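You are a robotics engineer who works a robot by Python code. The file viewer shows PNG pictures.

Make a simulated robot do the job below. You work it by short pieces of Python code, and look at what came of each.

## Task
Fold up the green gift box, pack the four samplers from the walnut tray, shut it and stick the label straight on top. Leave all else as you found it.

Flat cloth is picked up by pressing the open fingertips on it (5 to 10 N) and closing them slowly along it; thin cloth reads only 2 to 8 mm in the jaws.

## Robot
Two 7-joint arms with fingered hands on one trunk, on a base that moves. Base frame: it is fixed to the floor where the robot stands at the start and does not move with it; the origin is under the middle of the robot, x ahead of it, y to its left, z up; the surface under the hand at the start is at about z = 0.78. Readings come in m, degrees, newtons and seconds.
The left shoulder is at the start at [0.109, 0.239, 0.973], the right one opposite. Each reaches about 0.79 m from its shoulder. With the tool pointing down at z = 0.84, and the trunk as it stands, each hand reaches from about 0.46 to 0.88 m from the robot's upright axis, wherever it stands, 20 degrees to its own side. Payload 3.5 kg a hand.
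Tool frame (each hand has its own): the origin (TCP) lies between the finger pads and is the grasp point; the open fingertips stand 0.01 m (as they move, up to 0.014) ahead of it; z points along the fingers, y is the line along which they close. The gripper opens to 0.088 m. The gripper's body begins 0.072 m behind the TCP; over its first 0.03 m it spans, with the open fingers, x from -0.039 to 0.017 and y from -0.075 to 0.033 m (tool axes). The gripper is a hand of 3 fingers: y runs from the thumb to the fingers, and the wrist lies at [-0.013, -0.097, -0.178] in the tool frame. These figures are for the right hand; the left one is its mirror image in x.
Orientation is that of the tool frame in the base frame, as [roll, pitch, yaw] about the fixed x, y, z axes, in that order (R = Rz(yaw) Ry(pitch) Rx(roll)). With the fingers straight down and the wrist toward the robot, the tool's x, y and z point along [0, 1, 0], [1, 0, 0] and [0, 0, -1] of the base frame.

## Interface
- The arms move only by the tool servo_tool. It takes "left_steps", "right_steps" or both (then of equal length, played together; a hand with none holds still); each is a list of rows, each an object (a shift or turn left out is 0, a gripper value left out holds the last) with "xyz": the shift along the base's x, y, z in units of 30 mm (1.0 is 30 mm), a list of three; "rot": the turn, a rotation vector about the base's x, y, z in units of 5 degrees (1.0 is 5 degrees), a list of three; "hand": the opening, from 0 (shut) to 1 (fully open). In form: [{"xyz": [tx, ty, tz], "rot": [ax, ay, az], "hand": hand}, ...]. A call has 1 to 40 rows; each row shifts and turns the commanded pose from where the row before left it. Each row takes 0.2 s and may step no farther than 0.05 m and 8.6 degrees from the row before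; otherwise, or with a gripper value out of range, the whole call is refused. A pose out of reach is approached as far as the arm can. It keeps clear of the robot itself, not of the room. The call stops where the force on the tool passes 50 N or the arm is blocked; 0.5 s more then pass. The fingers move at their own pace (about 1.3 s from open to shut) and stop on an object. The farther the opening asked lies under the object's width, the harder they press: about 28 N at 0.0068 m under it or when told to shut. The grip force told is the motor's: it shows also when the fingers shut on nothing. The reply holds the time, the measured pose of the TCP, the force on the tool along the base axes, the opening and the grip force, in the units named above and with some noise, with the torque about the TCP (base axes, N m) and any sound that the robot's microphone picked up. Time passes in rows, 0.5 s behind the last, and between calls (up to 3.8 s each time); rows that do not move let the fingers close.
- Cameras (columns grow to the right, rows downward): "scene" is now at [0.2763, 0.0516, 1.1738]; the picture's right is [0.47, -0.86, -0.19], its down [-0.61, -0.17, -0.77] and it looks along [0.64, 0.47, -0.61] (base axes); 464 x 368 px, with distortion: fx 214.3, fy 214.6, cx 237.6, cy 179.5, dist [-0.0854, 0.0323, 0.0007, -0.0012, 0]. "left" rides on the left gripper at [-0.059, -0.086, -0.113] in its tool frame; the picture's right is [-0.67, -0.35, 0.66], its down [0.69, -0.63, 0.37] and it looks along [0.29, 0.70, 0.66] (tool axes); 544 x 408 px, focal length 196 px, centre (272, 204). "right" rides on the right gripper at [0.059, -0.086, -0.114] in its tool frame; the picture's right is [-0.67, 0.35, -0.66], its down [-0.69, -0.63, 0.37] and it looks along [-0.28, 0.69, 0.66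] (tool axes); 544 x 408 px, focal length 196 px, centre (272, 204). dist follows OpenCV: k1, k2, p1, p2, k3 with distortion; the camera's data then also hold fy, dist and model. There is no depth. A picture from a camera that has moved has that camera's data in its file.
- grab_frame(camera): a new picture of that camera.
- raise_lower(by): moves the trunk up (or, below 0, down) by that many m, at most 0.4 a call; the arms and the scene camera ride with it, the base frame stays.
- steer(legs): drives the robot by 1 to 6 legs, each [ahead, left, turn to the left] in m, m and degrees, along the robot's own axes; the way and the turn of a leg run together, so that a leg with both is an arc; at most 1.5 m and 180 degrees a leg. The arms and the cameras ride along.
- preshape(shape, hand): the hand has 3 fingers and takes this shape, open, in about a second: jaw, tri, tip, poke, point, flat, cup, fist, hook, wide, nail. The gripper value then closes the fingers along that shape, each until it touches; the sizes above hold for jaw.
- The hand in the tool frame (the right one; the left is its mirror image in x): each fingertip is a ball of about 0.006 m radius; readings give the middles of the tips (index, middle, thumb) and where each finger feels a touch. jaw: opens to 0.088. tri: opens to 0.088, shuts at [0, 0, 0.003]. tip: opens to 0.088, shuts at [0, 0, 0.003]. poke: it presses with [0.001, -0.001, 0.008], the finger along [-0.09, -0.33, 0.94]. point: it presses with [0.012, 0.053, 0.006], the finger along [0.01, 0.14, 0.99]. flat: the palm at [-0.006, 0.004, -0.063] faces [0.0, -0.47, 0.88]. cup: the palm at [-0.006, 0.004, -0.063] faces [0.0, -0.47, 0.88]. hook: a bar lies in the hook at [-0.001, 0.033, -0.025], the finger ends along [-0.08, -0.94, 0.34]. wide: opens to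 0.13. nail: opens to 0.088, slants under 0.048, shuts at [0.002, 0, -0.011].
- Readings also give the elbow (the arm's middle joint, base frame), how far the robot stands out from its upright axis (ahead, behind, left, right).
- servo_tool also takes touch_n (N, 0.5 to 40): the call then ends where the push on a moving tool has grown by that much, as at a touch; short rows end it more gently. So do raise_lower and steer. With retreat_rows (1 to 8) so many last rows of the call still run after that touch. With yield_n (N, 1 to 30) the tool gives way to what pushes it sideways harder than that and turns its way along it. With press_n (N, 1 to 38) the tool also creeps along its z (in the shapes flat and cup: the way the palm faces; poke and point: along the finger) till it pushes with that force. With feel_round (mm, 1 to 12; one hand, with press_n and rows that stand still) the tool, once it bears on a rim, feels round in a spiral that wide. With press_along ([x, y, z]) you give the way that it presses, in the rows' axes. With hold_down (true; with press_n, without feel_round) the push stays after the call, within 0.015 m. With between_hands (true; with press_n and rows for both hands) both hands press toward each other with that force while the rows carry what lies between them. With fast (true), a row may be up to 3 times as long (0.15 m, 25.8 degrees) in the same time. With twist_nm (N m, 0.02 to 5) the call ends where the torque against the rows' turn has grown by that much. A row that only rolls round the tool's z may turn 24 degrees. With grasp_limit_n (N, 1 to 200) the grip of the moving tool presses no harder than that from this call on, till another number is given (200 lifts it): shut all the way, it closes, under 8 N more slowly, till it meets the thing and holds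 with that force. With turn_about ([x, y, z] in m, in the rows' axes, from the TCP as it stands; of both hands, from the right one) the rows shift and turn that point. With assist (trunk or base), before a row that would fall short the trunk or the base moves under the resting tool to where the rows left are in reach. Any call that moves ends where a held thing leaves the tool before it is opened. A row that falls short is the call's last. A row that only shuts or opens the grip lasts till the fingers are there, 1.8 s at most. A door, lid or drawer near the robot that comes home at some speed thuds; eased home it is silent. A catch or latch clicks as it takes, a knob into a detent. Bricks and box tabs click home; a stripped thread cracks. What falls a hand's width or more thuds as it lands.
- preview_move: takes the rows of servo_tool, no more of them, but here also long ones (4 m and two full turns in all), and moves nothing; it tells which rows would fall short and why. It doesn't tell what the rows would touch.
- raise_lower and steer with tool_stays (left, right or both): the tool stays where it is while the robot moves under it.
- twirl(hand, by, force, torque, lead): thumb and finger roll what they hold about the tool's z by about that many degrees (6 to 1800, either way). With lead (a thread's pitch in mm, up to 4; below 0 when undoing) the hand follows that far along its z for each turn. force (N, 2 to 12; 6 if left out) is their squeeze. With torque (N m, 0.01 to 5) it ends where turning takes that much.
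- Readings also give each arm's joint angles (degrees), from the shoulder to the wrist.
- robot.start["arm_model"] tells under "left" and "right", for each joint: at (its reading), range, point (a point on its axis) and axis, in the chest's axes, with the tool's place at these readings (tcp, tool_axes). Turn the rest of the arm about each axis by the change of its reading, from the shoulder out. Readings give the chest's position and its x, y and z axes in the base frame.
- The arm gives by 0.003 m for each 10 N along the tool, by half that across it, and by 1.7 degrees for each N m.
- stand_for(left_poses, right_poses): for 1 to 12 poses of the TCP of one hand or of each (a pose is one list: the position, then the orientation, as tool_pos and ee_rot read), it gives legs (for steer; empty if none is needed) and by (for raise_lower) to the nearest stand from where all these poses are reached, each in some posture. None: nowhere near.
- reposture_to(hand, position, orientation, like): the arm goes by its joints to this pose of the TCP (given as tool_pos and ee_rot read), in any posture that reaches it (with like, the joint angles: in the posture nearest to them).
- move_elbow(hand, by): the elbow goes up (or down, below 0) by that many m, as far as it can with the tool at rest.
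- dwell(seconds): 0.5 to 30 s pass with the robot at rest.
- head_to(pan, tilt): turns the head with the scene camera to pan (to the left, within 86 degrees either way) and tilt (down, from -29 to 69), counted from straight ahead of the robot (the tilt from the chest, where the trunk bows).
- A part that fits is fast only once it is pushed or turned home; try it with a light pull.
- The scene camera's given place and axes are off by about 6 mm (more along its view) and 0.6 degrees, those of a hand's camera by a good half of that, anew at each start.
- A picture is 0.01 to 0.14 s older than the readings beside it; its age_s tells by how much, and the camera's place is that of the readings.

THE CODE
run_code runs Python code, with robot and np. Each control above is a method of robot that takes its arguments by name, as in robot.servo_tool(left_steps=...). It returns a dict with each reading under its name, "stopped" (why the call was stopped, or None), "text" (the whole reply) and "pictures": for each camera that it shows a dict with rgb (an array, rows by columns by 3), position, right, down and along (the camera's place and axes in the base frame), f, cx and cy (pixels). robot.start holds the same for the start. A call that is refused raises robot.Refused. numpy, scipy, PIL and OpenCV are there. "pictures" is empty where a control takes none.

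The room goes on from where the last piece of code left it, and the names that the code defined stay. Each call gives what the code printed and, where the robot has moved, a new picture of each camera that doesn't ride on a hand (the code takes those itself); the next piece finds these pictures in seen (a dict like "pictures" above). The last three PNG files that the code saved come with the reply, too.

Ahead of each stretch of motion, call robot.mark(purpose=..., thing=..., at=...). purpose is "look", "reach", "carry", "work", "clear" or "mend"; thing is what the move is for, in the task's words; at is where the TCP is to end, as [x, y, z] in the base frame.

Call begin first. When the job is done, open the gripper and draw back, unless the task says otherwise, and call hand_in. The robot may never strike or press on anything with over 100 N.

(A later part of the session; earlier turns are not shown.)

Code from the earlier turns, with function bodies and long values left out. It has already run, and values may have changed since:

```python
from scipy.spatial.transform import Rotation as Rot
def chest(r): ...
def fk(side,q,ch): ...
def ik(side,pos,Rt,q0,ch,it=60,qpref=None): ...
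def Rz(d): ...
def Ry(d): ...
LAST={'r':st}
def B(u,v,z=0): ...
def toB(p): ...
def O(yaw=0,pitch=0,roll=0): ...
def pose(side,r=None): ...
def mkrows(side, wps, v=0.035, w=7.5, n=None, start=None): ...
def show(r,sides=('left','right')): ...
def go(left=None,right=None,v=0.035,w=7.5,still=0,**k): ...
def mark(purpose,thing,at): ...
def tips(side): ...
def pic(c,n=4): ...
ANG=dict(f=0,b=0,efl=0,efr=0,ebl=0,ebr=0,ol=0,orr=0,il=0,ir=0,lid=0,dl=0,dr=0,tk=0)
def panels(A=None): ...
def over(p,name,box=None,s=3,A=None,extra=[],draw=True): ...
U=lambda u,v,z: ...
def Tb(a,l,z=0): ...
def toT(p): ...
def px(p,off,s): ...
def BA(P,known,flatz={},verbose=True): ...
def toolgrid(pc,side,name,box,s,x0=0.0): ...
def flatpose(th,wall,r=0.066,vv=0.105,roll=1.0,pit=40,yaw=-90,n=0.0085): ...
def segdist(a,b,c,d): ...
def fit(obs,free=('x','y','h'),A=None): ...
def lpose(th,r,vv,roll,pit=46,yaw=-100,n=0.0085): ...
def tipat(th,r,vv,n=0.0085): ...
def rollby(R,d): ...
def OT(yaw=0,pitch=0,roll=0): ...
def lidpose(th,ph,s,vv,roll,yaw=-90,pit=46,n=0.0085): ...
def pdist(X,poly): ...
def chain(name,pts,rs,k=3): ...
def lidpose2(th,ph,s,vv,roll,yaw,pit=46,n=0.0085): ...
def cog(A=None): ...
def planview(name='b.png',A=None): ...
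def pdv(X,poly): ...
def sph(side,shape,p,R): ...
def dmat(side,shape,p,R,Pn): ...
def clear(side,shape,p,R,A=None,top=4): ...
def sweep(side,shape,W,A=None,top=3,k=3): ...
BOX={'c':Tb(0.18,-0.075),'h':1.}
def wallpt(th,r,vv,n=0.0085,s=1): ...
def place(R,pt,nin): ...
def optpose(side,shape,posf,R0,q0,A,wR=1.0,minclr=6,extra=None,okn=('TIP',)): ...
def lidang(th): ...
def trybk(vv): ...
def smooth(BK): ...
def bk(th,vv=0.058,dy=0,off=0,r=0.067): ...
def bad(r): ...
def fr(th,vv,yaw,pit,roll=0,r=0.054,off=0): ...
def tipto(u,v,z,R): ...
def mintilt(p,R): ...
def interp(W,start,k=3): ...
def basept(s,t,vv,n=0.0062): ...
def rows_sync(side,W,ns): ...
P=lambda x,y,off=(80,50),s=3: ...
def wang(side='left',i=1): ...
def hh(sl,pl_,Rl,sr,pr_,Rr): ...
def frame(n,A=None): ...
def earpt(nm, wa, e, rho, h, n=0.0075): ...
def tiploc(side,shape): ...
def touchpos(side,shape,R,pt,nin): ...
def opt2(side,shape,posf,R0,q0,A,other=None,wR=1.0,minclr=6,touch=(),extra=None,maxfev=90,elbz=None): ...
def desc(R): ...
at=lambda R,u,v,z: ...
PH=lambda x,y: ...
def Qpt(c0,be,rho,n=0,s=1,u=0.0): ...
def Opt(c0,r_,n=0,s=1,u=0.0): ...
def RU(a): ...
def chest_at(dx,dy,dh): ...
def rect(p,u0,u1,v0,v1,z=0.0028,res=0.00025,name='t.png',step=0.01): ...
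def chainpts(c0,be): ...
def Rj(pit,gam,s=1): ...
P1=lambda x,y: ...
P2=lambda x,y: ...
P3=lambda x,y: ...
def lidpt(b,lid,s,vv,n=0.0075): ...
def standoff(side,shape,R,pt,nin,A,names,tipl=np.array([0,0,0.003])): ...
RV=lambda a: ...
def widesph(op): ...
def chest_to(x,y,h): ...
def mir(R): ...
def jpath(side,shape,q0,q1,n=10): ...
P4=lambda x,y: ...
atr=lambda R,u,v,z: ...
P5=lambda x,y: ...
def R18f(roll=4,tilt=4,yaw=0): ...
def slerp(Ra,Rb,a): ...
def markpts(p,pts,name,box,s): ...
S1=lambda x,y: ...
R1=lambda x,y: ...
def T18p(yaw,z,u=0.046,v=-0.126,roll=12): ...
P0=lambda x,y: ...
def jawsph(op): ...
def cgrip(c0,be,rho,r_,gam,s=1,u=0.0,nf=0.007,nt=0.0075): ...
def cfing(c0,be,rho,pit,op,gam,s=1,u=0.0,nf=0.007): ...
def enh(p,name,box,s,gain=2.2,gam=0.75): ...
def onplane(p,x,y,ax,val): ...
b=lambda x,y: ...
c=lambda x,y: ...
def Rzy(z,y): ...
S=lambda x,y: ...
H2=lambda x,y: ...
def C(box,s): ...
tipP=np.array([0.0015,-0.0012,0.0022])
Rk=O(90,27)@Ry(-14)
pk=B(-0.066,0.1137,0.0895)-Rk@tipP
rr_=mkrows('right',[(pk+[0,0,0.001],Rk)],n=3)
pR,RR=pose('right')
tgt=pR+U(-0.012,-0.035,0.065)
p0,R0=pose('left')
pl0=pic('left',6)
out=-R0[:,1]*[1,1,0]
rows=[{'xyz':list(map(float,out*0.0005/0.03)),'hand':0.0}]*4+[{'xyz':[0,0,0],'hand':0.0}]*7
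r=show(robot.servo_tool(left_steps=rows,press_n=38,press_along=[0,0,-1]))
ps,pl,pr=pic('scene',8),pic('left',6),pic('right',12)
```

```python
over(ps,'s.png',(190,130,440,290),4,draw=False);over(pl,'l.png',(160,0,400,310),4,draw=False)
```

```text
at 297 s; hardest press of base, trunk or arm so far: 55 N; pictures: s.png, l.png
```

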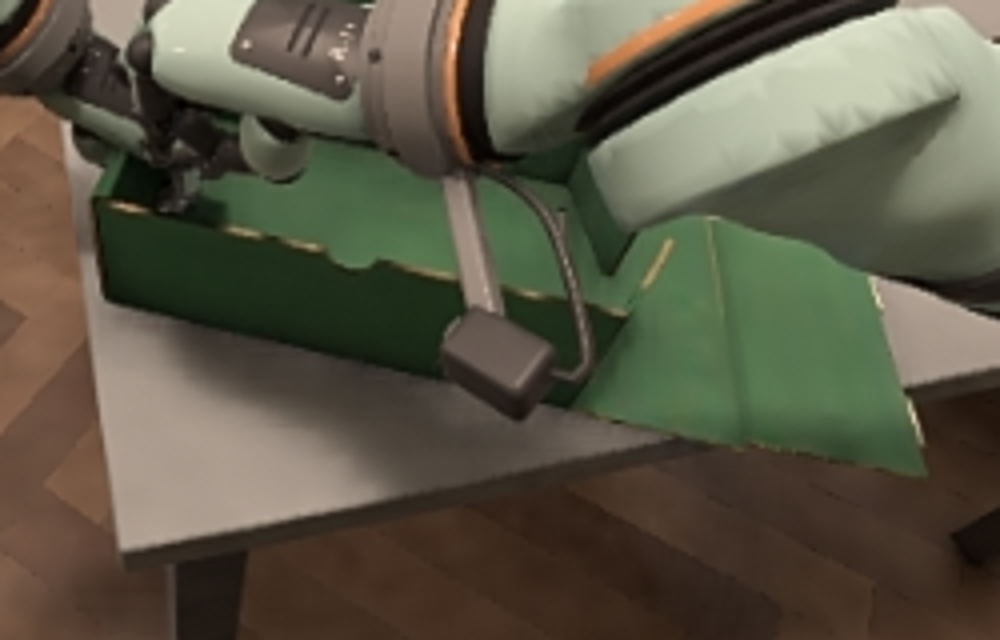

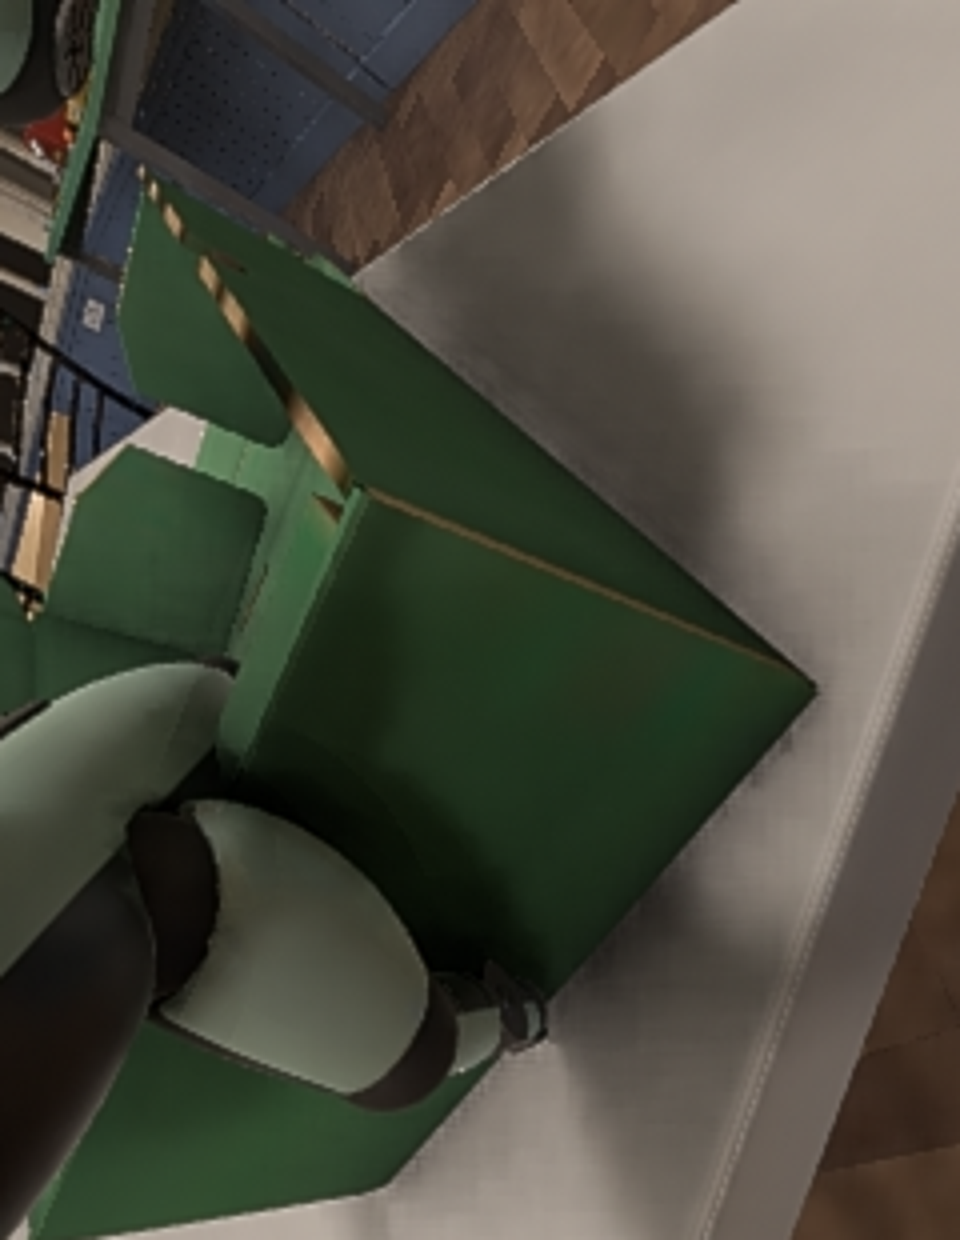

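```python
Lc,Sc=C((160,0),4),C((190,130),4)
obs=[(ps,*Sc(104,297),'ol',0),(ps,*Sc(568,408),'base',0),(ps,*Sc(567,185),'base',3),(ps,*Sc(927,474),'ir',1),(ps,*Sc(742,449),'or',1),(ps,*Sc(92,197),'ol',1),(ps,*Sc(628,315),'f',1),(ps,*Sc(669,241),'efr',2),(ps,*Sc(607,273),'ebr',1),
(pl,*Lc(817,689),'ol',0),(pl,*Lc(388,1187),'ol',3),(pl,*Lc(367,488),'ol',1),(pl,*Lc(142,170),'f',1),(pl,*Lc(35,617),'b',1)]
fit(obs,('x','y','h','f','b','efr','ebr'))
print(np.round(toT(BOX['c']),3),[np.round(toT(B(u,v))[:2]*1000) for u,v in [(-0.078,-0.121),(-0.057,-0.265),(0,-0.265)]])
c_cur,h_cur=BOX['c'].copy(),BOX['h']
ch_=chest(LAST['r']); qL=np.array(LAST['r']['left_joint angles']); qR=np.array(LAST['r']['right_joint angles'])
def ikp(side,W,q,k=4,start=None):
    p0,R0=start or pose(side)
    for p1,R1 in W:
        for a in np.linspace(0,1,k+1)[1:]:
            q,e=ik(side,p0*(1-a)+p1*a,Rot.from_rotvec(a*Rot.from_matrix(R1@R0.T).as_rotvec()).as_matrix()@R0,q,ch_)
        p0,R0=p1,R1
        print('   ',side,np.round(toB(p1)*1000),np.round(q).astype(int),'e%.3f'%e,'elb',np.round(toT(fk(side,q,ch_)[2][3]),2),'wr',np.round(toT(p1+R1@[0.013*(1 if side=='left' else -1),-0.097,-0.178]),2))
    return q
pLb=toB(pose('left')[0])
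for hh_ in (h_cur,-22):
    piv=B(*pLb); BOX['h']=hh_; BOX['c']=piv-Rz(hh_)@pLb; BOX['c'][2]=0.781
    print('h',hh_,np.round(toT(BOX['c']),3),[np.round(toT(B(u,v))[:2]*1000) for u,v in [(-0.078,-0.121),(-0.057,-0.265),(0,-0.265)]])
    psi=58; Re=Rzy((0,-np.sin(np.radians(psi)),-np.cos(np.radians(psi))),(1,0,0))
    ikp('left',[(B(-0.003,0.117,0.11),Rj(0,18)),(B(0,0,0.13),slerp(Rj(0,18),Re,0.6)),(B(0,-0.135,0.08),Re)],qL)
    Rp=Rzy((1,0.3,0.3),(0,0,1))
    ikp('right',[(B(-0.11,-0.2,0.1),slerp(pose('right')[1],Rp,0.6)),(B(-0.057,-0.265,-0.012),Rp),(Qpt(58,45,0.05,0.007,-1,-0.057),Rp)],qR)
    x=[cfing(32,26,0.058,85,0.6,35,-1,-0.005),cfing(55,50,0.056,62,0.75,30,-1,-0.003),cgrip(88,92,0.056,0.064,25,-1,-0.003),(B(-0.003,-0.117,0.018),Rj(0,18,-1))]
    ikp('right',[(y[0],y[1]) for y in x],[40,50,0,120,110,-60,-40],start=(x[0][0],x[0][1]))
    BOX['c'],BOX['h']=c_cur.copy(),h_cur
```

```text
{'x': 494.3, 'y': 519.7, 'h': -14.9, 'f': 89.0, 'b': 92.3, 'efr': 67.3, 'ebr': 72.6} res [1.1 0.7 0.2 1.4 0.2 1.3 2.4 0.5 1.7 0.5 5.1 4.7 2.7 1.5]
[ 0.144 -0.149  0.001] [array([  19., -222.]), array([ -27., -360.]), array([  24., -386.])]
h -14.888103097765654 [ 0.144 -0.149  0.001] [array([  19., -222.]), array([ -27., -360.]), array([  24., -386.])]
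    left [ -3. 117. 110.] [  92   41  -35   84  123 -100  -23] e0.000 elb [0.07 0.28 0.15] wr [0.2  0.06 0.28]
    left [  0.   0. 130.] [ 91  36 -41  88 107 -68  36] e0.000 elb [0.07 0.26 0.13] wr [0.17 0.01 0.25]
    left [   0. -135.   80.] [ 86  19 -49  93  61 -56 103] e0.000 elb [0.04 0.19 0.08] wr [ 0.07 -0.09  0.16]
    right [-110. -200.  100.] [-15  37  15 142  -8  11  32] e0.050 elb [-0.51 -0.37 -0.01] wr [-0.23 -0.34  0.05]
    right [ -57. -265.  -12.] [  1   3  16 106 -21  68  -1] e0.000 elb [-0.43 -0.22 -0.11] wr [-0.17 -0.35 -0.15]
    right [ -57. -159.  125.] [  8  -4   4 131 -20  32   3] e0.000 elb [-0.38 -0.18 -0.12] wr [-0.12 -0.25 -0.02]
    right [  -8. -233.   61.] [ 15  19  29 111 152 -61 -74] e0.000 elb [-0.36 -0.32 -0.1 ] wr [-0.12 -0.46 -0.02]
    right [  -6. -179.   95.] [ 17  42  20 120 131 -46 -59] e0.000 elb [-0.35 -0.42 -0.04] wr [-0.1  -0.44  0.09]
    right [ -6. -97.  80.] [ 51  79 -18 125  97 -46 -12] e0.000 elb [-0.26 -0.51  0.14] wr [-0.03 -0.34  0.2 ]
    right [  -3. -117.   18.] [ 64  77 -34 119 103 -68  -6] e0.000 elb [-0.22 -0.5   0.15] wr [ 0.01 -0.32  0.19]
h -22 [ 0.131 -0.143  0.001] [array([  -1., -199.]), array([ -64., -331.]), array([ -17., -362.])]
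    left [ -3. 117. 110.] [  93   40  -35   80  129 -104  -30] e0.000 elb [0.07 0.27 0.15] wr [0.21 0.06 0.28]
    left [  0.   0. 130.] [ 92  37 -41  87 116 -70  27] e0.000 elb [0.07 0.26 0.14] wr [0.17 0.02 0.25]
    left [  -0. -135.   80.] [ 87  25 -53  97  68 -51  97] e0.000 elb [0.05 0.21 0.09] wr [ 0.06 -0.07  0.16]
    right [-110. -200.  100.] [-24  26  10 142 -25  12  35] e0.126 elb [-0.56 -0.31 -0.01] wr [-0.26 -0.3   0.05]
    right [ -57. -265.  -12.] [ -5 -10  17 112 -30  71  -3] e0.000 elb [-0.44 -0.15 -0.1 ] wr [-0.21 -0.3  -0.15]
    right [ -57. -159.  125.] [  0 -18  -1 134 -35  37   2] e0.000 elb [-0.4  -0.11 -0.09] wr [-0.15 -0.21 -0.02]
    right [  -8. -233.   61.] [  7  11  30 123 146 -54 -77] e0.000 elb [-0.41 -0.27 -0.11] wr [-0.17 -0.41 -0.02]
    right [  -6. -179.   95.] [  8  41  21 133 116 -34 -53] e0.000 elb [-0.4  -0.41 -0.04] wr [-0.14 -0.4   0.09]
    right [ -6. -97.  80.] [ 47  77 -14 134  81 -53  11] e0.000 elb [-0.26 -0.51  0.13] wr [-0.07 -0.31  0.2 ]
    right [  -3. -117.   18.] [ 61  76 -31 128  94 -72  12] e0.000 elb [-0.22 -0.5   0.14] wr [-0.03 -0.29  0.19]
at 297 s; hardest press of base, trunk or arm so far: 55 N; pictures: none, as the robot has not moved
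```

```python
ANG.update(f=89.5,b=91,efr=67,ebr=72,ol=90,il=180,orr=0,ir=0)
def cf(c0,be,rho,pit,op,gam,u,nf=0.0075):
    x=cfing(c0,be,rho,pit,op,gam,-1,u,nf); return (x[0],x[1],op)
R1w=[(B(-0.05,-0.09,0.15),Rj(32,18,-1))]
R2w=[(B(-0.04,-0.29,0.075),Rj(72,28,-1),0.5),(B(-0.085,-0.318,-0.028),Rj(104,42,-1),0.45),cf(0,0,0.066,108,0.45,45,-0.054,0.017)]
LA=[cf(0,0,0.066,108,0.45,45,-0.054),cf(15,12,0.064,104,0.45,43,-0.052),cf(30,24,0.061,95,0.5,40,-0.046),cf(46,37,0.058,84,0.55,36,-0.036)]
AA=[dict(orr=c,ir=b) for c,b in [(0,0),(15,12),(30,24),(46,37)]]
p0,R0=pose('right'); q=ikp('right',[(w[0],w[1]) for w in R1w+R2w+LA],qR)
for w in R1w: print(clear('right','poke',w[0],w[1],None,3),'|',clear('right',1.0,w[0],w[1],None,3))
for w in R2w: print(clear('right',w[2],w[0],w[1],None,5))
for a in (0.33,0.66):
    for i in (0,1): print(i,a,clear('right',0.48,R2w[i][0]*(1-a)+R2w[i+1][0]*a,slerp(R2w[i][1],R2w[i+1][1],a),None,3))
def tclr(side,shape,p,R):
    nm,out=dmat(side,shape,p,R,{}); i=out['table'].argmin(); return '%s-table:%.0f'%(nm[i],out['table'][i])
for w,A in zip(LA,AA): print(clear('right',w[2],w[0],w[1],{**A,'efr':92,'ebr':92},5),tclr('right',w[2],w[0],w[1]))
psi=58; Re=Rzy((0,-np.sin(np.radians(psi)),-np.cos(np.radians(psi))),(1,0,0))
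for v_,z_,e_ in [(-0.150,0.085,70),(-0.148,0.079,70),(-0.140,0.077,80),(-0.130,0.077,92),(-0.130,0.074,92)]:
    print(v_,z_,clear('left',0.8,B(0,v_,z_),Re,dict(efr=e_,ebr=e_),7))
print([hh(0.8,B(0,-0.13,0.075),Re,w[2],w[0],w[1]) for w in LA],clear('left',0.8,B(0,-0.13,0.075),Re,dict(efr=92,ebr=92,orr=50,ir=55),9))
```

```text
right [-50. -90. 150.] [ 50  90 -14 129 117 -34 -17] e0.000 elb [-0.28 -0.51  0.19] wr [-0.06 -0.34  0.25]
    right [ -40. -290.   75.] [  6  36  35 110 162 -69 -67] e0.000 elb [-0.41 -0.39 -0.05] wr [-0.17 -0.52  0.03]
    right [ -85. -318.  -28.] [  26  -12   70  100  162 -107  -47] e0.008 elb [-0.31 -0.17 -0.12] wr [-0.22 -0.45 -0.16]
    right [ -58. -265.  -40.] [  32  -20   70   98  157 -105  -54] e0.000 elb [-0.28 -0.13 -0.1 ] wr [-0.18 -0.39 -0.17]
    right [ -58. -265.  -30.] [  32  -21   70  100  156 -104  -53] e0.000 elb [-0.28 -0.13 -0.1 ] wr [-0.18 -0.39 -0.16]
    right [ -56. -258.   22.] [ 33 -20  69 111 149 -98 -48] e0.000 elb [-0.27 -0.13 -0.1 ] wr [-0.17 -0.4  -0.11]
    right [ -49. -234.   62.] [ 35 -18  65 120 140 -97 -42] e0.000 elb [-0.26 -0.15 -0.1 ] wr [-0.16 -0.41 -0.05]
    right [ -39. -197.   91.] [ 38 -13  58 125 129 -98 -36] e0.000 elb [-0.24 -0.17 -0.1 ] wr [-0.14 -0.41  0.01]
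idxTIP-f:70 thb1-efr:76 thb1-f:76 | thbTIP-efr:39 thb0-efr:45 thbTIP-f:47
thbTIP-ir:40 thb0-ir:43 thbTIP-table:47 thb1-ir:49 thb0-table:50
idxTIP-ir:34 idx0-ir:39 midTIP-ir:40 mid0-ir:45 idx1-ir:50
idx1-ir:8 idx0-ir:8 idxTIP-ir:10 mid1-ir:12 mid0-ir:12
0 0.33 thbTIP-ir:15 thb0-ir:19 thb1-ir:28
1 0.33 idxTIP-ir:16 idx0-ir:21 midTIP-ir:24
0 0.66 thbTIP-ir:25 thb0-ir:29 idxTIP-ir:33
1 0.66 idxTIP-ir:5 idx0-ir:6 midTIP-ir:12
idx1-ir:-2 idx0-ir:-1 idxTIP-ir:1 mid0-ir:2 mid1-ir:3 thbTIP-table:15
idxTIP-ir:-1 idx0-ir:-0 idx1-ir:1 midTIP-ir:6 mid0-ir:6 thbTIP-table:11
idxTIP-ir:-2 idx0-ir:0 idx1-ir:4 midTIP-ir:6 mid0-ir:8 thb0-table:28
idxTIP-ir:-2 idx0-ir:1 midTIP-ir:6 idx1-ir:7 mid0-ir:9 thb1-table:53
-0.15 0.085 mid1-ebr:3 mid0-ebr:4 thb0-efr:10 midTIP-ebr:10 thb1-efr:11 thbTIP-efr:13 mid2-ebr:14
-0.148 0.079 mid1-ebr:-3 mid0-ebr:0 thb0-efr:3 thb1-efr:5 midTIP-ebr:8 mid2-ebr:10 thbTIP-efr:10
-0.14 0.077 mid1-ebr:-5 mid0-ebr:-1 thb0-efr:2 thb1-efr:3 midTIP-ebr:7 thbTIP-efr:10 idx1-ebr:10
-0.13 0.077 mid1-ebr:-5 mid0-ebr:-4 thb0-efr:1 thb1-efr:3 midTIP-ebr:5 thbTIP-efr:8 idx0-ebr:8
-0.13 0.074 mid1-ebr:-5 mid0-ebr:-4 thb0-efr:-2 thb1-efr:-0 midTIP-ebr:5 idx1-ebr:6 idx0-ebr:6
['thbTIP~idxTIP:144', 'thbTIP~idxTIP:118', 'thbTIP~idxTIP:88', 'thbTIP~thbTIP:54'] mid1-ebr:-5 mid0-ebr:-4 thb0-efr:-1 thb1-efr:1 midTIP-ebr:5 idx0-ebr:7 idx1-ebr:7 thbTIP-efr:8 mid2-ebr:12
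at 297 s; hardest press of base, trunk or arm so far: 55 N; pictures: none, as the robot has not moved
```

```python
for pit,gam in [(92,30),(92,45),(92,60),(85,45),(85,60),(98,55),(92,75)]:
    print(pit,gam)
    W=[(B(-0.05,-0.09,0.15),Rj(32,18,-1)),(B(-0.05,-0.28,0.08),Rj(62,(gam+18)/2,-1)),(B(-0.095,-0.31,-0.025),Rj(pit-2,gam,-1)),cf(0,0,0.066,pit,0.45,gam,-0.050)[:2],cf(46,37,0.058,pit-15,0.55,gam-12,-0.036)[:2]]
    qq=ikp('right',W,qR)
    print('     ',clear('right',0.45,*W[3],None,3),tclr('right',0.45,*W[3]))
```

```text
92 30
    right [-50. -90. 150.] [ 50  90 -14 129 117 -34 -17] e0.000 elb [-0.28 -0.51  0.19] wr [-0.06 -0.34  0.25]
    right [ -50. -280.   80.] [  2  46  34 114 161 -67 -65] e0.000 elb [-0.43 -0.43 -0.01] wr [-0.17 -0.52  0.07]
    right [ -95. -310.  -25.] [  20   -1   62   99  162 -116  -41] e0.025 elb [-0.34 -0.23 -0.12] wr [-0.22 -0.49 -0.12]
    right [ -53. -273.  -32.] [  30   -5   64   95  160 -117  -42] e0.000 elb [-0.29 -0.21 -0.12] wr [-0.17 -0.47 -0.13]
    right [ -39. -202.   92.] [  38    3   52  115  141 -107  -22] e0.000 elb [-0.24 -0.25 -0.1 ] wr [-0.11 -0.46  0.04]
      idx1-ir:-4 idx0-ir:-2 mid0-ir:-1 midTIP-table:14
92 45
    right [-50. -90. 150.] [ 50  90 -14 129 117 -34 -17] e0.000 elb [-0.28 -0.51  0.19] wr [-0.06 -0.34  0.25]
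    right [ -50. -280.   80.] [  1  41  36 118 154 -61 -68] e0.000 elb [-0.44 -0.41 -0.03] wr [-0.18 -0.51  0.07]
    right [ -95. -310.  -25.] [  7  -3  49 107 162 -90 -69] e0.000 elb [-0.4  -0.21 -0.11] wr [-0.25 -0.45 -0.12]
    right [ -54. -272.  -32.] [ 14  -5  47 103 156 -87 -73] e0.000 elb [-0.36 -0.2  -0.12] wr [-0.19 -0.43 -0.13]
    right [ -39. -201.   92.] [ 20  10  37 124 131 -70 -50] e0.000 elb [-0.34 -0.28 -0.11] wr [-0.14 -0.43  0.03]
      idx1-ir:-4 idx0-ir:-2 mid0-ir:-1 midTIP-table:16
92 60
    right [-50. -90. 150.] [ 50  90 -14 129 117 -34 -17] e0.000 elb [-0.28 -0.51  0.19] wr [-0.06 -0.34  0.25]
    right [ -50. -280.   80.] [  0  36  37 123 147 -55 -71] e0.000 elb [-0.45 -0.39 -0.04] wr [-0.2  -0.49  0.06]
    right [ -95. -310.  -25.] [ -1  -6  40 114 162 -71 -93] e0.000 elb [-0.44 -0.18 -0.1 ] wr [-0.26 -0.41 -0.12]
    right [ -54. -271.  -31.] [  6  -8  37 110 156 -67 -97] e0.000 elb [-0.4  -0.18 -0.11] wr [-0.2  -0.39 -0.13]
    right [ -40. -200.   92.] [  8  15  25 131 125 -39 -73] e0.000 elb [-0.4 -0.3 -0.1] wr [-0.16 -0.39  0.03]
      idx1-ir:-4 mid1-ir:-2 idx0-ir:-2 thbTIP-table:17
85 45
    right [-50. -90. 150.] [ 50  90 -14 129 117 -34 -17] e0.000 elb [-0.28 -0.51  0.19] wr [-0.06 -0.34  0.25]
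    right [ -50. -280.   80.] [  1  41  36 118 154 -61 -68] e0.000 elb [-0.44 -0.41 -0.03] wr [-0.18 -0.51  0.07]
    right [ -95. -310.  -25.] [  2   4  43 109 162 -83 -77] e0.000 elb [-0.43 -0.24 -0.11] wr [-0.25 -0.46 -0.1 ]
    right [ -54. -275.  -31.] [  9   2  40 105 156 -80 -80] e0.000 elb [-0.39 -0.23 -0.12] wr [-0.2  -0.45 -0.12]
    right [ -39. -204.   93.] [ 14  24  31 125 132 -59 -55] e0.000 elb [-0.37 -0.34 -0.09] wr [-0.14 -0.44  0.06]
      idx1-ir:-4 mid0-ir:-3 idx0-ir:-2 midTIP-table:16
85 60
    right [-50. -90. 150.] [ 50  90 -14 129 117 -34 -17] e0.000 elb [-0.28 -0.51  0.19] wr [-0.06 -0.34  0.25]
    right [ -50. -280.   80.] [  0  36  37 123 147 -55 -71] e0.000 elb [-0.45 -0.39 -0.04] wr [-0.2  -0.49  0.06]
    right [ -95. -310.  -25.] [ -4  -2  38 115 160 -69 -97] e0.000 elb [-0.45 -0.2  -0.1 ] wr [-0.26 -0.42 -0.11]
    right [ -54. -274.  -31.] [  4  -3  35 112 154 -64 -99] e0.000 elb [-0.41 -0.2  -0.11] wr [-0.21 -0.4  -0.12]
    right [ -40. -204.   93.] [  6  25  24 133 122 -34 -72] e0.000 elb [-0.41 -0.34 -0.08] wr [-0.16 -0.39  0.05]
      idx1-ir:-4 mid1-ir:-4 mid0-ir:-3 midTIP-table:18
98 55
    right [-50. -90. 150.] [ 50  90 -14 129 117 -34 -17] e0.000 elb [-0.28 -0.51  0.19] wr [-0.06 -0.34  0.25]
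    right [ -50. -280.   80.] [  0  38  37 121 149 -57 -70] e0.000 elb [-0.44 -0.4  -0.04] wr [-0.19 -0.49  0.07]
    right [ -95. -310.  -25.] [  4  -9  46 110 162 -79 -80] e0.000 elb [-0.41 -0.17 -0.11] wr [-0.25 -0.41 -0.13]
    right [ -54. -268.  -31.] [ 12 -12  43 107 156 -76 -85] e0.000 elb [-0.37 -0.16 -0.11] wr [-0.19 -0.39 -0.14]
    right [ -40. -197.   91.] [ 15   4  32 128 127 -56 -63] e0.000 elb [-0.36 -0.24 -0.12] wr [-0.15 -0.39  0.01]
      idx1-ir:-4 idx0-ir:-2 mid1-ir:0 thbTIP-table:15
92 75
    right [-50. -90. 150.] [ 50  90 -14 129 117 -34 -17] e0.000 elb [-0.28 -0.51  0.19] wr [-0.06 -0.34  0.25]
    right [ -50. -280.   80.] [ -2  31  37 127 141 -49 -75] e0.000 elb [-0.45 -0.37 -0.05] wr [-0.21 -0.47  0.06]
    right [ -95. -310.  -25.] [  -2  -17   40  119  158  -62 -107] e0.000 elb [-0.43 -0.13 -0.09] wr [-0.26 -0.36 -0.12]
    right [ -53. -270.  -31.] [   6  -19   37  115  152  -59 -111] e0.000 elb [-0.39 -0.12 -0.1 ] wr [-0.2  -0.34 -0.13]
    right [ -40. -199.   91.] [  6   6  20 137 111 -28 -83] e0.000 elb [-0.41 -0.24 -0.11] wr [-0.17 -0.34  0.02]
      mid1-ir:-4 idx1-ir:-4 idx0-ir:-2 idxTIP-table:16
at 297 s; hardest press of base, trunk or arm so far: 55 N; pictures: none, as the robot has not moved
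```

```python
pL,RL=pose('left')
RL2=slerp(RL,Rj(2,14),0.8)
WL=[(pL+[0,0,0.012],RL,0.3,0.007),(pL+U(-0.008,0.001,0.05),RL2,0.35,0.025),(pL+U(-0.012,-0.004,0.105),slerp(RL2,Re,0.12),0.45,0.03)]
sweep('left',0.33,WL,None,top=3,k=1)
WR=[(B(-0.055,-0.075,0.15),Rj(33,19,-1))]
mark('clear','green gift box: left wall',WL[-1][0])
r=go(left=WL,right=WR)
r=show(robot.preshape(shape='jaw',hand='right'))
ps,pl,pr=pic('scene',8),pic('left',6),pic('right',8)
over(pl,'l.png',None,2);over(pr,'r.png',None,2,draw=False);over(ps,'s.png',(170,90,440,290),4)
```

```text
0 1.0 [ 83  38 -37  87 113 -93 -26] e0.000 elb [0.06 0.29 0.1 ] palm-il:5 thbTIP-ol:7 thb2-ol:7
1 1.0 [ 87  40 -36  85 121 -97 -24] e0.000 elb [0.06 0.29 0.12] thbTIP-ol:8 thb0-ol:10 thbTIP-efl:11
2 1.0 [ 92  42 -35  84 127 -96 -11] e0.000 elb [0.07 0.29 0.15] thbTIP-ol:28 thbTIP-il:31 thb0-ol:34
t 298.6 stopped: None
  left box [-17.2 113.5 102.9] F [-0.1 -1.2 -0.1] open 0.0368 grip 0.0 q [89.9, 43.0, -35.9, 86.3, 126.3, -94.8, -11.9] elb [0.3292, 0.94, 0.9288]
  right box [-52.6 -73.9 148.5] F [-0.7 -0.1 -0.1] open 0.0001 grip 0.1 q [51.0, 87.4, -14.1, 131.8, 106.2, -32.7, -8.4] elb [0.1629, 0.0791, 0.9641]
  | left joints allow a turn about the tool's z of: [50.0, -180.0]
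  | right joints allow a turn about the tool's z of: [0.0, -250.0]
  | hardest press of base, trunk or arm so far: 55 N
  | stops so far: 2, the hardest at 51 N
t 299.5 stopped: None
  left box [-17.8 113.2 103.5] F [-0.3 -0.2  0.2] open 0.0364 grip 0.1 q [89.8, 43.1, -35.8, 86.5, 126.3, -94.7, -11.9] elb [0.3277, 0.9432, 0.9257]
  right box [-51.9 -73.4 148.4] F [-0.2 -0.5  0.1] open 0.0792 grip 0.0 q [50.9, 87.5, -14.1, 131.8, 106.3, -32.7, -8.5] elb [0.1629, 0.0791, 0.9641]
  | hardest press of base, trunk or arm so far: 55 N
  | stops so far: 2, the hardest at 51 N
at 300 s; hardest press of base, trunk or arm so far: 55 N; pictures: scene, l.png, r.png, s.png
```

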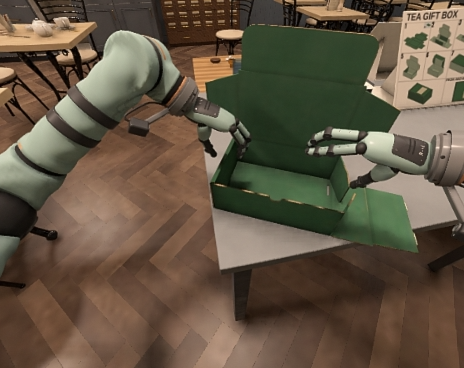

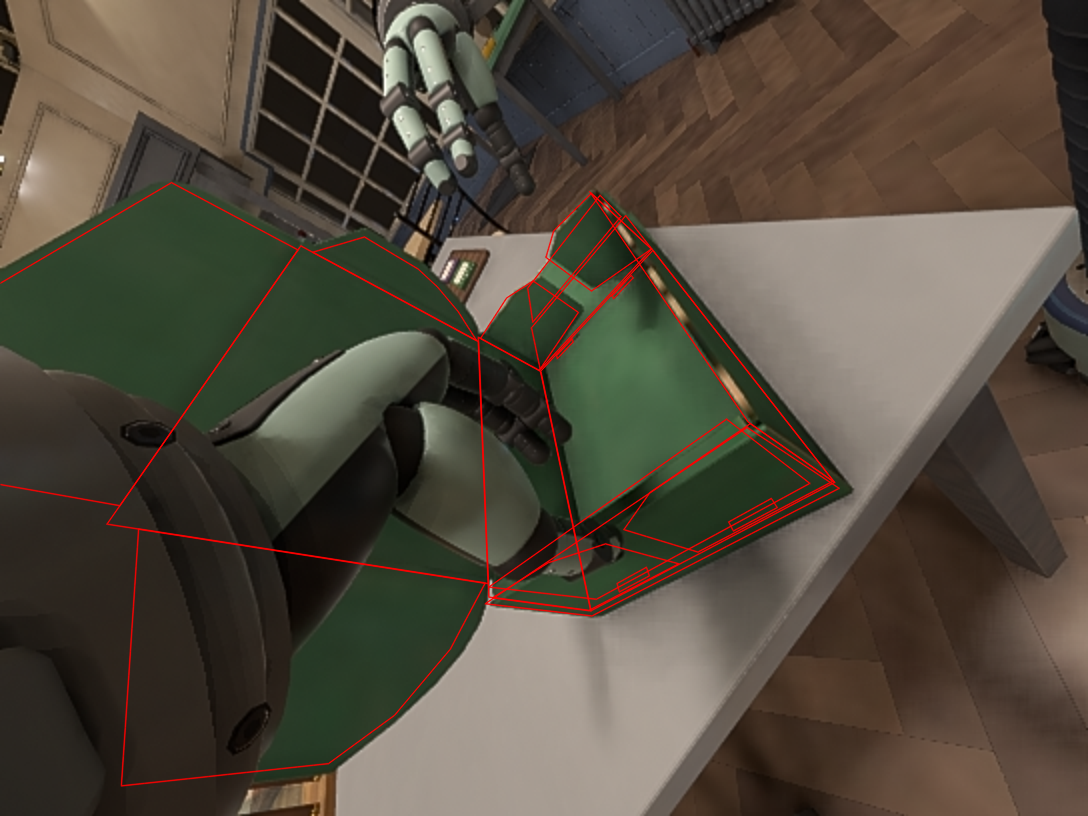

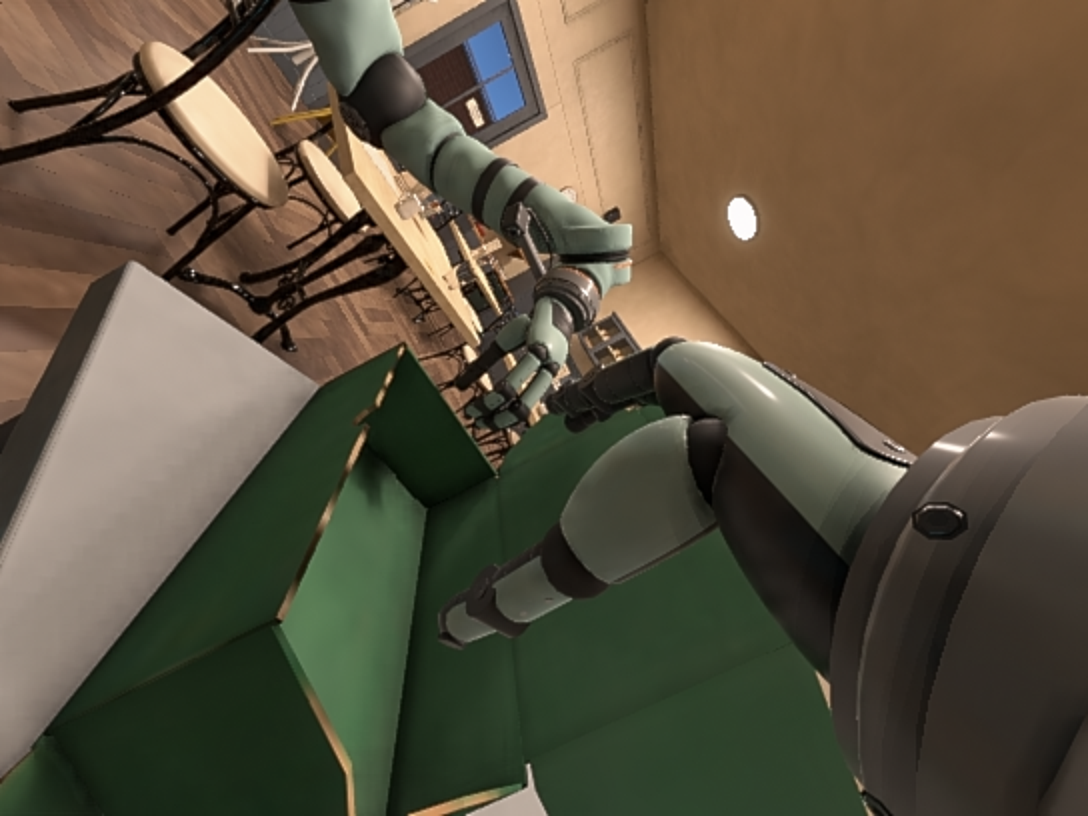

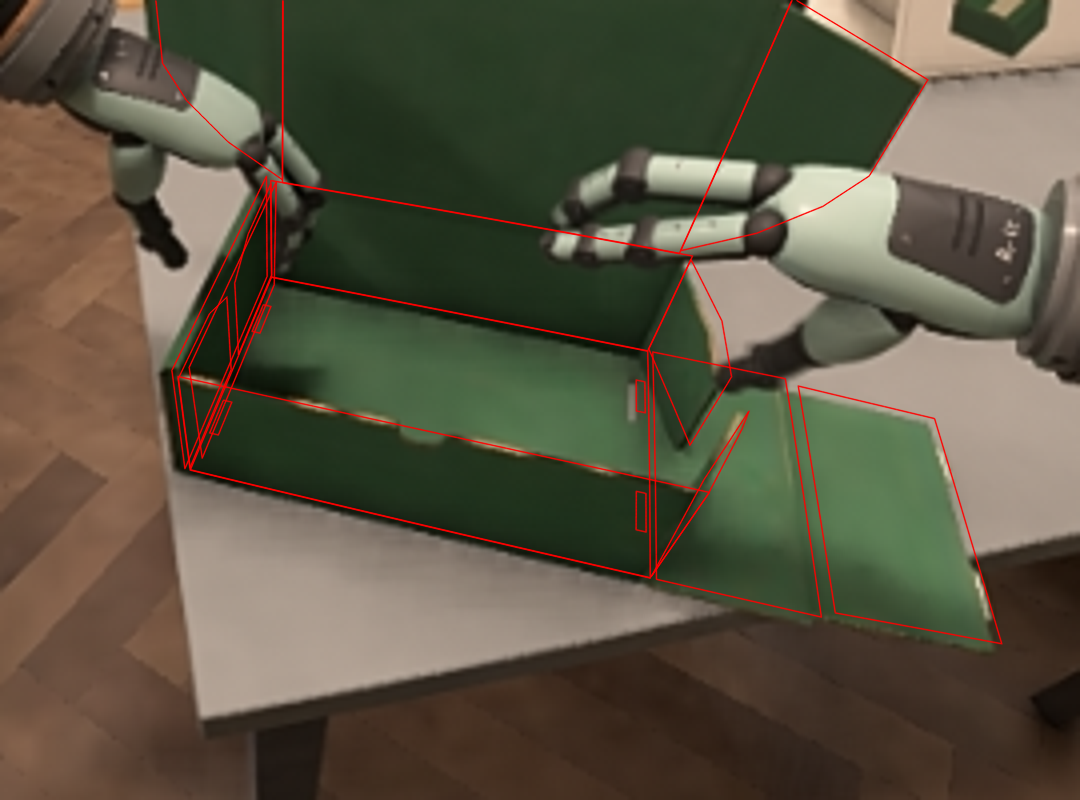

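```python
Sc=C((170,90),4)
obs=[(ps,*Sc(175,468),'ol',0),(ps,*Sc(644,581),'base',0),(ps,*Sc(641,353),'base',3),(ps,*Sc(993,650),'ir',1),(ps,*Sc(928,421),'ir',2),(ps,*Sc(162,370),'ol',1),(ps,*Sc(699,492),'f',1),(ps,*Sc(741,413),'efr',2),(ps,*Sc(680,449),'ebr',1),
(pl,*H2(851,491),'ol',0),(pl,*H2(594,616),'ol',3),(pl,*H2(597,191),'f',1),(pr,*H2(403,344),'ol',1),(pr,*H2(277,622),'f',1),(pr,*H2(48,733),'base',0),(pr,*H2(427,509),'base',2),(pr,*H2(349,775),'efr',3)]
fit(obs,('x','y','h','f','b','efr','ebr'))
ch_=chest(LAST['r']); qL=np.array(LAST['r']['left_joint angles']); qR=np.array(LAST['r']['right_joint angles'])
psi=59; Re=Rot.from_rotvec(U(0,-np.radians(4),0)).as_matrix()@Rzy((0,-np.sin(np.radians(psi)),-np.cos(np.radians(psi))),(1,0,0))
print(desc(Re),clear('left',0.72,B(0,-0.148,0.080),Re,None,7))
pL,RL=pose('left')
WL=[(B(-0.012,0.02,0.135),slerp(RL,Re,0.5),0.6),(B(-0.003,-0.10,0.112),slerp(RL,Re,0.92),0.72),(B(0,-0.148,0.093),Re,0.72)]
WR=[(B(-0.095,-0.215,0.115),Rj(52,27,-1),0.6),(B(-0.118,-0.272,0.035),Rj(76,37,-1),0.45),(B(-0.105,-0.283,-0.034),Rj(87,42,-1),0.4),cf(0,0,0.066,89,0.4,42,-0.052,0.018)]
sweep('left',0.65,WL,None,top=2,k=2); sweep('right',0.5,WR,None,top=2,k=2)
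a={'left_steps':rows_sync('left',WL,[8,7,5]),'right_steps':rows_sync('right',WR,[6,5,4,5])}
print(robot.preview_move(**a)['text'])
```

```text
{'x': 492.2, 'y': 523.7, 'h': -15.1, 'f': 90.8, 'b': 91.9, 'efr': 63.7, 'ebr': 73.1} res [0.6 0.6 0.1 0.6 0.4 0.6 0.3 2.2 0.  0.4 1.6 2.7 2.1 1.4 0.1 1.8 3. ]
z[ 0.04 -0.86 -0.51] y[1.   0.   0.07] thb0-efr:1 mid1-ebr:2 mid0-ebr:3 thbTIP-efr:4 thb1-efr:4 midTIP-ebr:10 flange-f:10
0 0.5 [ 89  41 -36  87 122 -83   6] e0.000 elb [0.07 0.29 0.14] thbTIP-il:27 thb0-il:31
0 1.0 [ 89  40 -39  92 112 -68  29] e0.000 elb [0.07 0.28 0.13] mid2-lid:39 mid1-lid:40
1 0.5 [ 88  36 -44  96  93 -55  56] e0.000 elb [0.06 0.26 0.12] mid2-lid:31 mid1-lid:32
1 1.0 [ 87  28 -48  98  68 -53  91] e0.000 elb [0.06 0.22 0.1 ] mid2-lid:28 mid1-lid:29
2 0.5 [ 86  23 -48  97  62 -54  98] e0.000 elb [0.05 0.2  0.08] midTIP-ebr:17 thbTIP-efr:19
2 1.0 [ 85  18 -49  95  56 -55 104] e0.000 elb [0.04 0.18 0.07] thbTIP-efr:12 thb0-efr:12
0 0.5 [  9  77  21 136 120 -29 -34] e0.000 elb [-0.37 -0.51  0.12] thbTIP-efr:46 thbTIP-f:51
0 1.0 [ -3  51  36 137 136 -47 -51] e0.000 elb [-0.45 -0.45  0.02] thbTIP-ir:85 thb0-ir:88
1 0.5 [ -6  30  35 133 146 -56 -66] e0.000 elb [-0.48 -0.36 -0.05] thbTIP-ir:51 thb0-ir:54
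1 1.0 [ -8  15  35 125 159 -68 -77] e0.000 elb [-0.48 -0.28 -0.07] thbTIP-ir:40 thb0-ir:44
2 0.5 [ -5   8  34 118 162 -75 -80] e0.000 elb [-0.47 -0.25 -0.09] midTIP-ir:35 mid0-ir:39
2 1.0 [  2  -3  42 109 162 -89 -74] e0.000 elb [-0.42 -0.2  -0.11] midTIP-ir:22 mid0-ir:25
3 0.5 [  6  -1  41 106 161 -87 -75] e0.000 elb [-0.4  -0.21 -0.11] mid0-ir:5 midTIP-ir:6
3 1.0 [ 10   0  41 102 159 -86 -76] e0.000 elb [-0.38 -0.22 -0.12] idx1-ir:2 mid1-ir:4
every row is in reach
left fingertips at the last pose, as now bent (base frame): [[0.479, 0.37, 0.877], [0.482, 0.377, 0.865], [0.43, 0.386, 0.869]]
right fingertips at the last pose, as now bent (base frame): [[0.366, 0.28, 0.787], [0.374, 0.268, 0.789], [0.367, 0.273, 0.689]]
at 303 s; hardest press of base, trunk or arm so far: 55 N; pictures: scene
```

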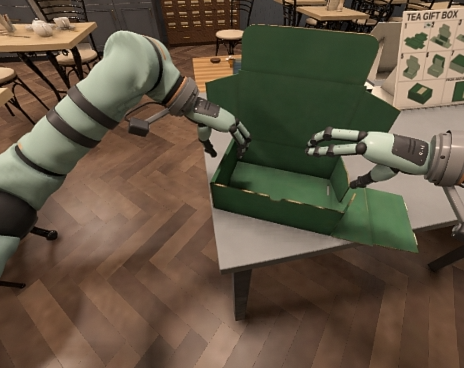

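```python
WL[-1]=(B(0,-0.152,0.091),Re,0.72); WR[-1]=cf(0,0,0.066,89,0.4,42,-0.052,0.023); WR[2]=(B(-0.105,-0.283,-0.038),Rj(87,42,-1),0.4)
a={'left_steps':rows_sync('left',WL,[8,7,5]),'right_steps':[]}
st_=pose('right');h0=0.9
for w,n in zip(WR,[6,5,4,5]):
    rws=mkrows('right',[w[:2]],n=n,start=st_)
    for i,x in enumerate(rws): x['hand']=float(h0+(w[2]-h0)*(i+1)/n)
    a['right_steps']+=rws; st_=w[:2];h0=w[2]
def rsync(side,W,ns,h0=None):
    st_=pose(side); h0=min(1,LAST['r'][side+'_opening']/0.088) if h0 is None else h0; out=[]
    for w,n in zip(W,ns):
        rws=mkrows(side,[w[:2]],n=n,start=st_)
        if len(w)>2 and w[2] is not None:
            for i,x in enumerate(rws): x['hand']=float(np.clip(h0+(w[2]-h0)*(i+1)/n,0,1))
            h0=w[2]
        out+=rws; st_=w[:2]
    return out
a['left_steps']=rsync('left',WL,[8,7,5])
mark('reach','green gift box: right ears and right side flap',WR[-1][0])
r=show(robot.servo_tool(**a))
print(tips('left'),tips('right'))
ps,pl,pr=pic('scene',8),pic('left',6),pic('right',8)
over(pl,'l.png',None,2);over(pr,'r.png',None,2);over(ps,'s.png',(190,110,460,310),4)
```

```text
t 307.5 stopped: None
  left box [   3.4 -150.1   89.1] F [-0.5 -0.   0.8] open 0.0648 grip 0.0 q [83.7, 16.0, -46.7, 94.0, 55.8, -57.4, 102.0] elb [0.318, 0.8164, 0.8418]
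  right box [ -57.3 -273.7  -47.1] F [-0.4 -0.5 -0.3] open 0.034 grip 0.0 q [8.6, 1.4, 39.5, 101.5, 161.5, -85.2, -78.4] elb [-0.0115, 0.3314, 0.6625]
  | left joints allow a turn about the tool's z of: [30.0, -110.0]
  | right joints allow a turn about the tool's z of: [240.0, -180.0]
  | hardest press of base, trunk or arm so far: 55 N
  | stops so far: 2, the hardest at 51 N
[[  41.2 -155.5   93.9]
 [  41.2 -147.6   81.3]
 [ -34.  -152.4   85.4]] [[ -58.  -266.7  -24.3]
 [ -47.7 -275.8  -23.3]
 [ -56.2 -272.2  -71.3]]
at 308 s; hardest press of base, trunk or arm so far: 55 N; pictures: scene, l.png, r.png, s.png
```

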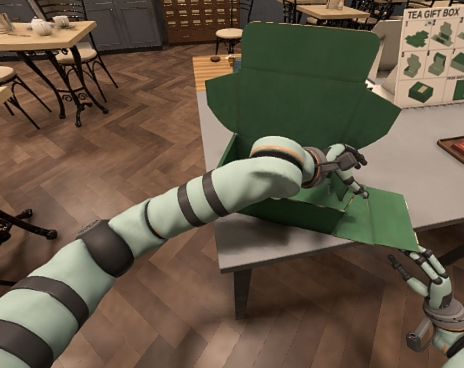

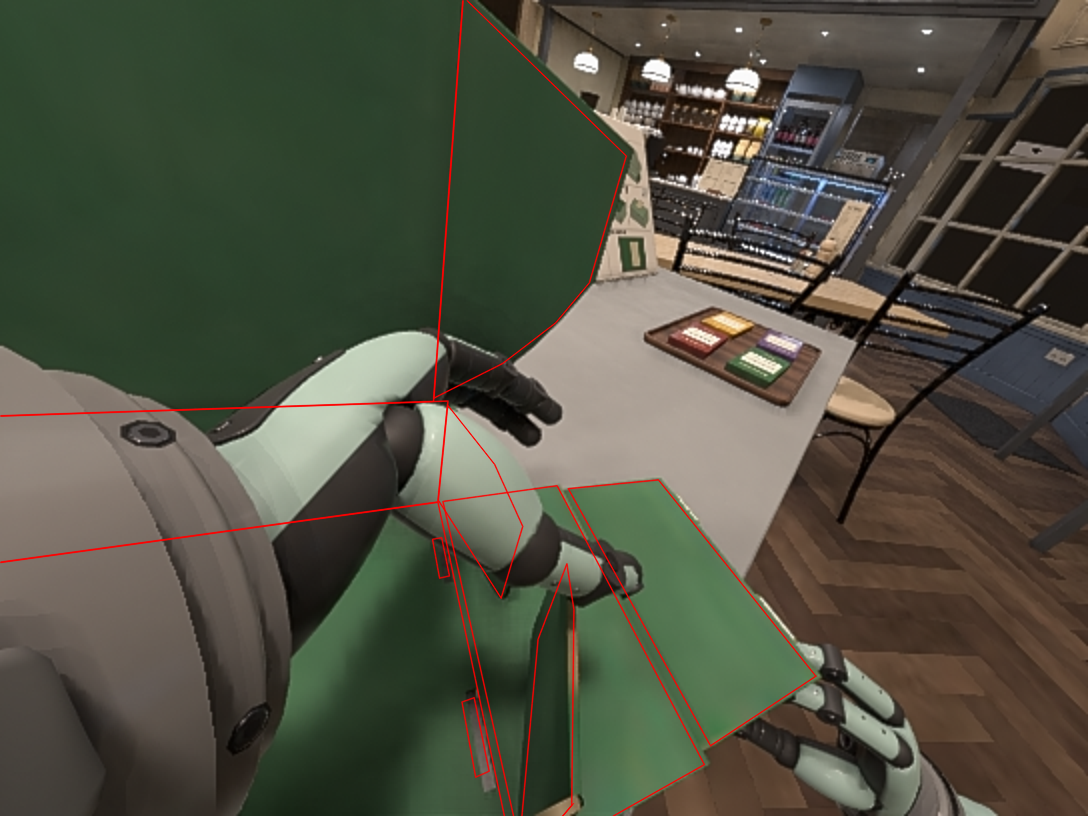

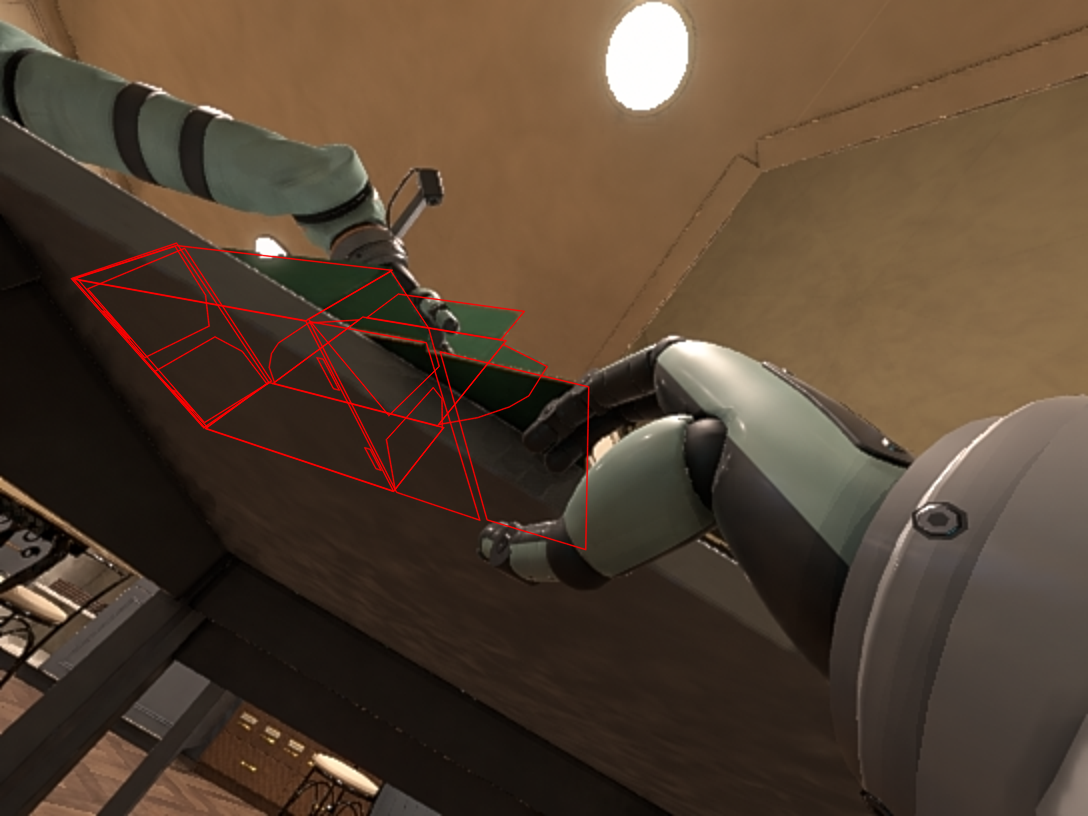

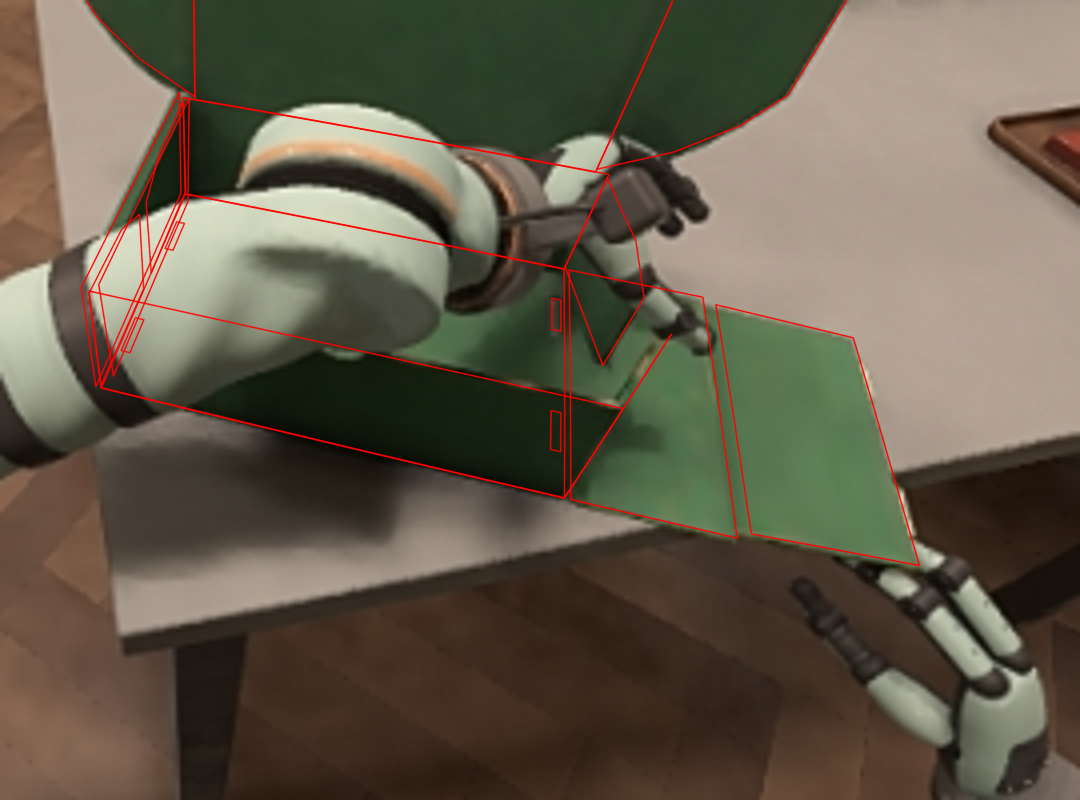

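```python
pL,RL=pose('left')
sh=lambda u,v,z=0:{'xyz':[float(x) for x in U(u,v,z)/0.03]}
rows=[sh(-0.002,0,-0.003),sh(-0.002,0,-0.002),sh(0,0),sh(0,0),sh(0,0)]+[sh(0,0.003)]*6+[sh(0,0)]
mark('work','green gift box: right ears',pL+U(-0.004,0.018,-0.012))
r=show(robot.servo_tool(left_steps=rows,press_n=10,press_along=[0,0,-1]))
print(tips('left'))
ps,pl,pr=pic('scene',8),pic('left',6),pic('right',8)
over(pl,'l.png',None,2,A=dict(efr=90,ebr=90));over(ps,'s.png',(190,110,460,310),4,A=dict(efr=90,ebr=90))
```

```text
t 310.4 stopped: None
  left box [  -1.5 -131.5   70.7] F [-0.7 -2.4  7.8] open 0.064 grip 0.0 q [80.4, 18.5, -46.9, 96.3, 55.5, -55.6, 99.7] elb [0.3153, 0.8322, 0.8302]
  right box [ -57.2 -273.6  -46.8] F [-0.5  0.1  0. ] open 0.034 grip 0.1 q [8.8, 1.5, 39.4, 101.4, 161.4, -85.1, -78.5] elb [-0.0115, 0.3314, 0.6625]
  | left_touch: [-, [0.0134, 0.0506, -0.0238], [0.0056, -0.0437, -0.0234]]
  | left joints allow a turn about the tool's z of: [30.0, -110.0]
  | hardest press of base, trunk or arm so far: 55 N
  | stops so far: 2, the hardest at 51 N
[[  36.3 -137.    75.7]
 [  37.5 -129.3   64.1]
 [ -42.1 -132.5   65.9]]
at 310 s; hardest press of base, trunk or arm so far: 55 N; pictures: scene, l.png, s.png
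```

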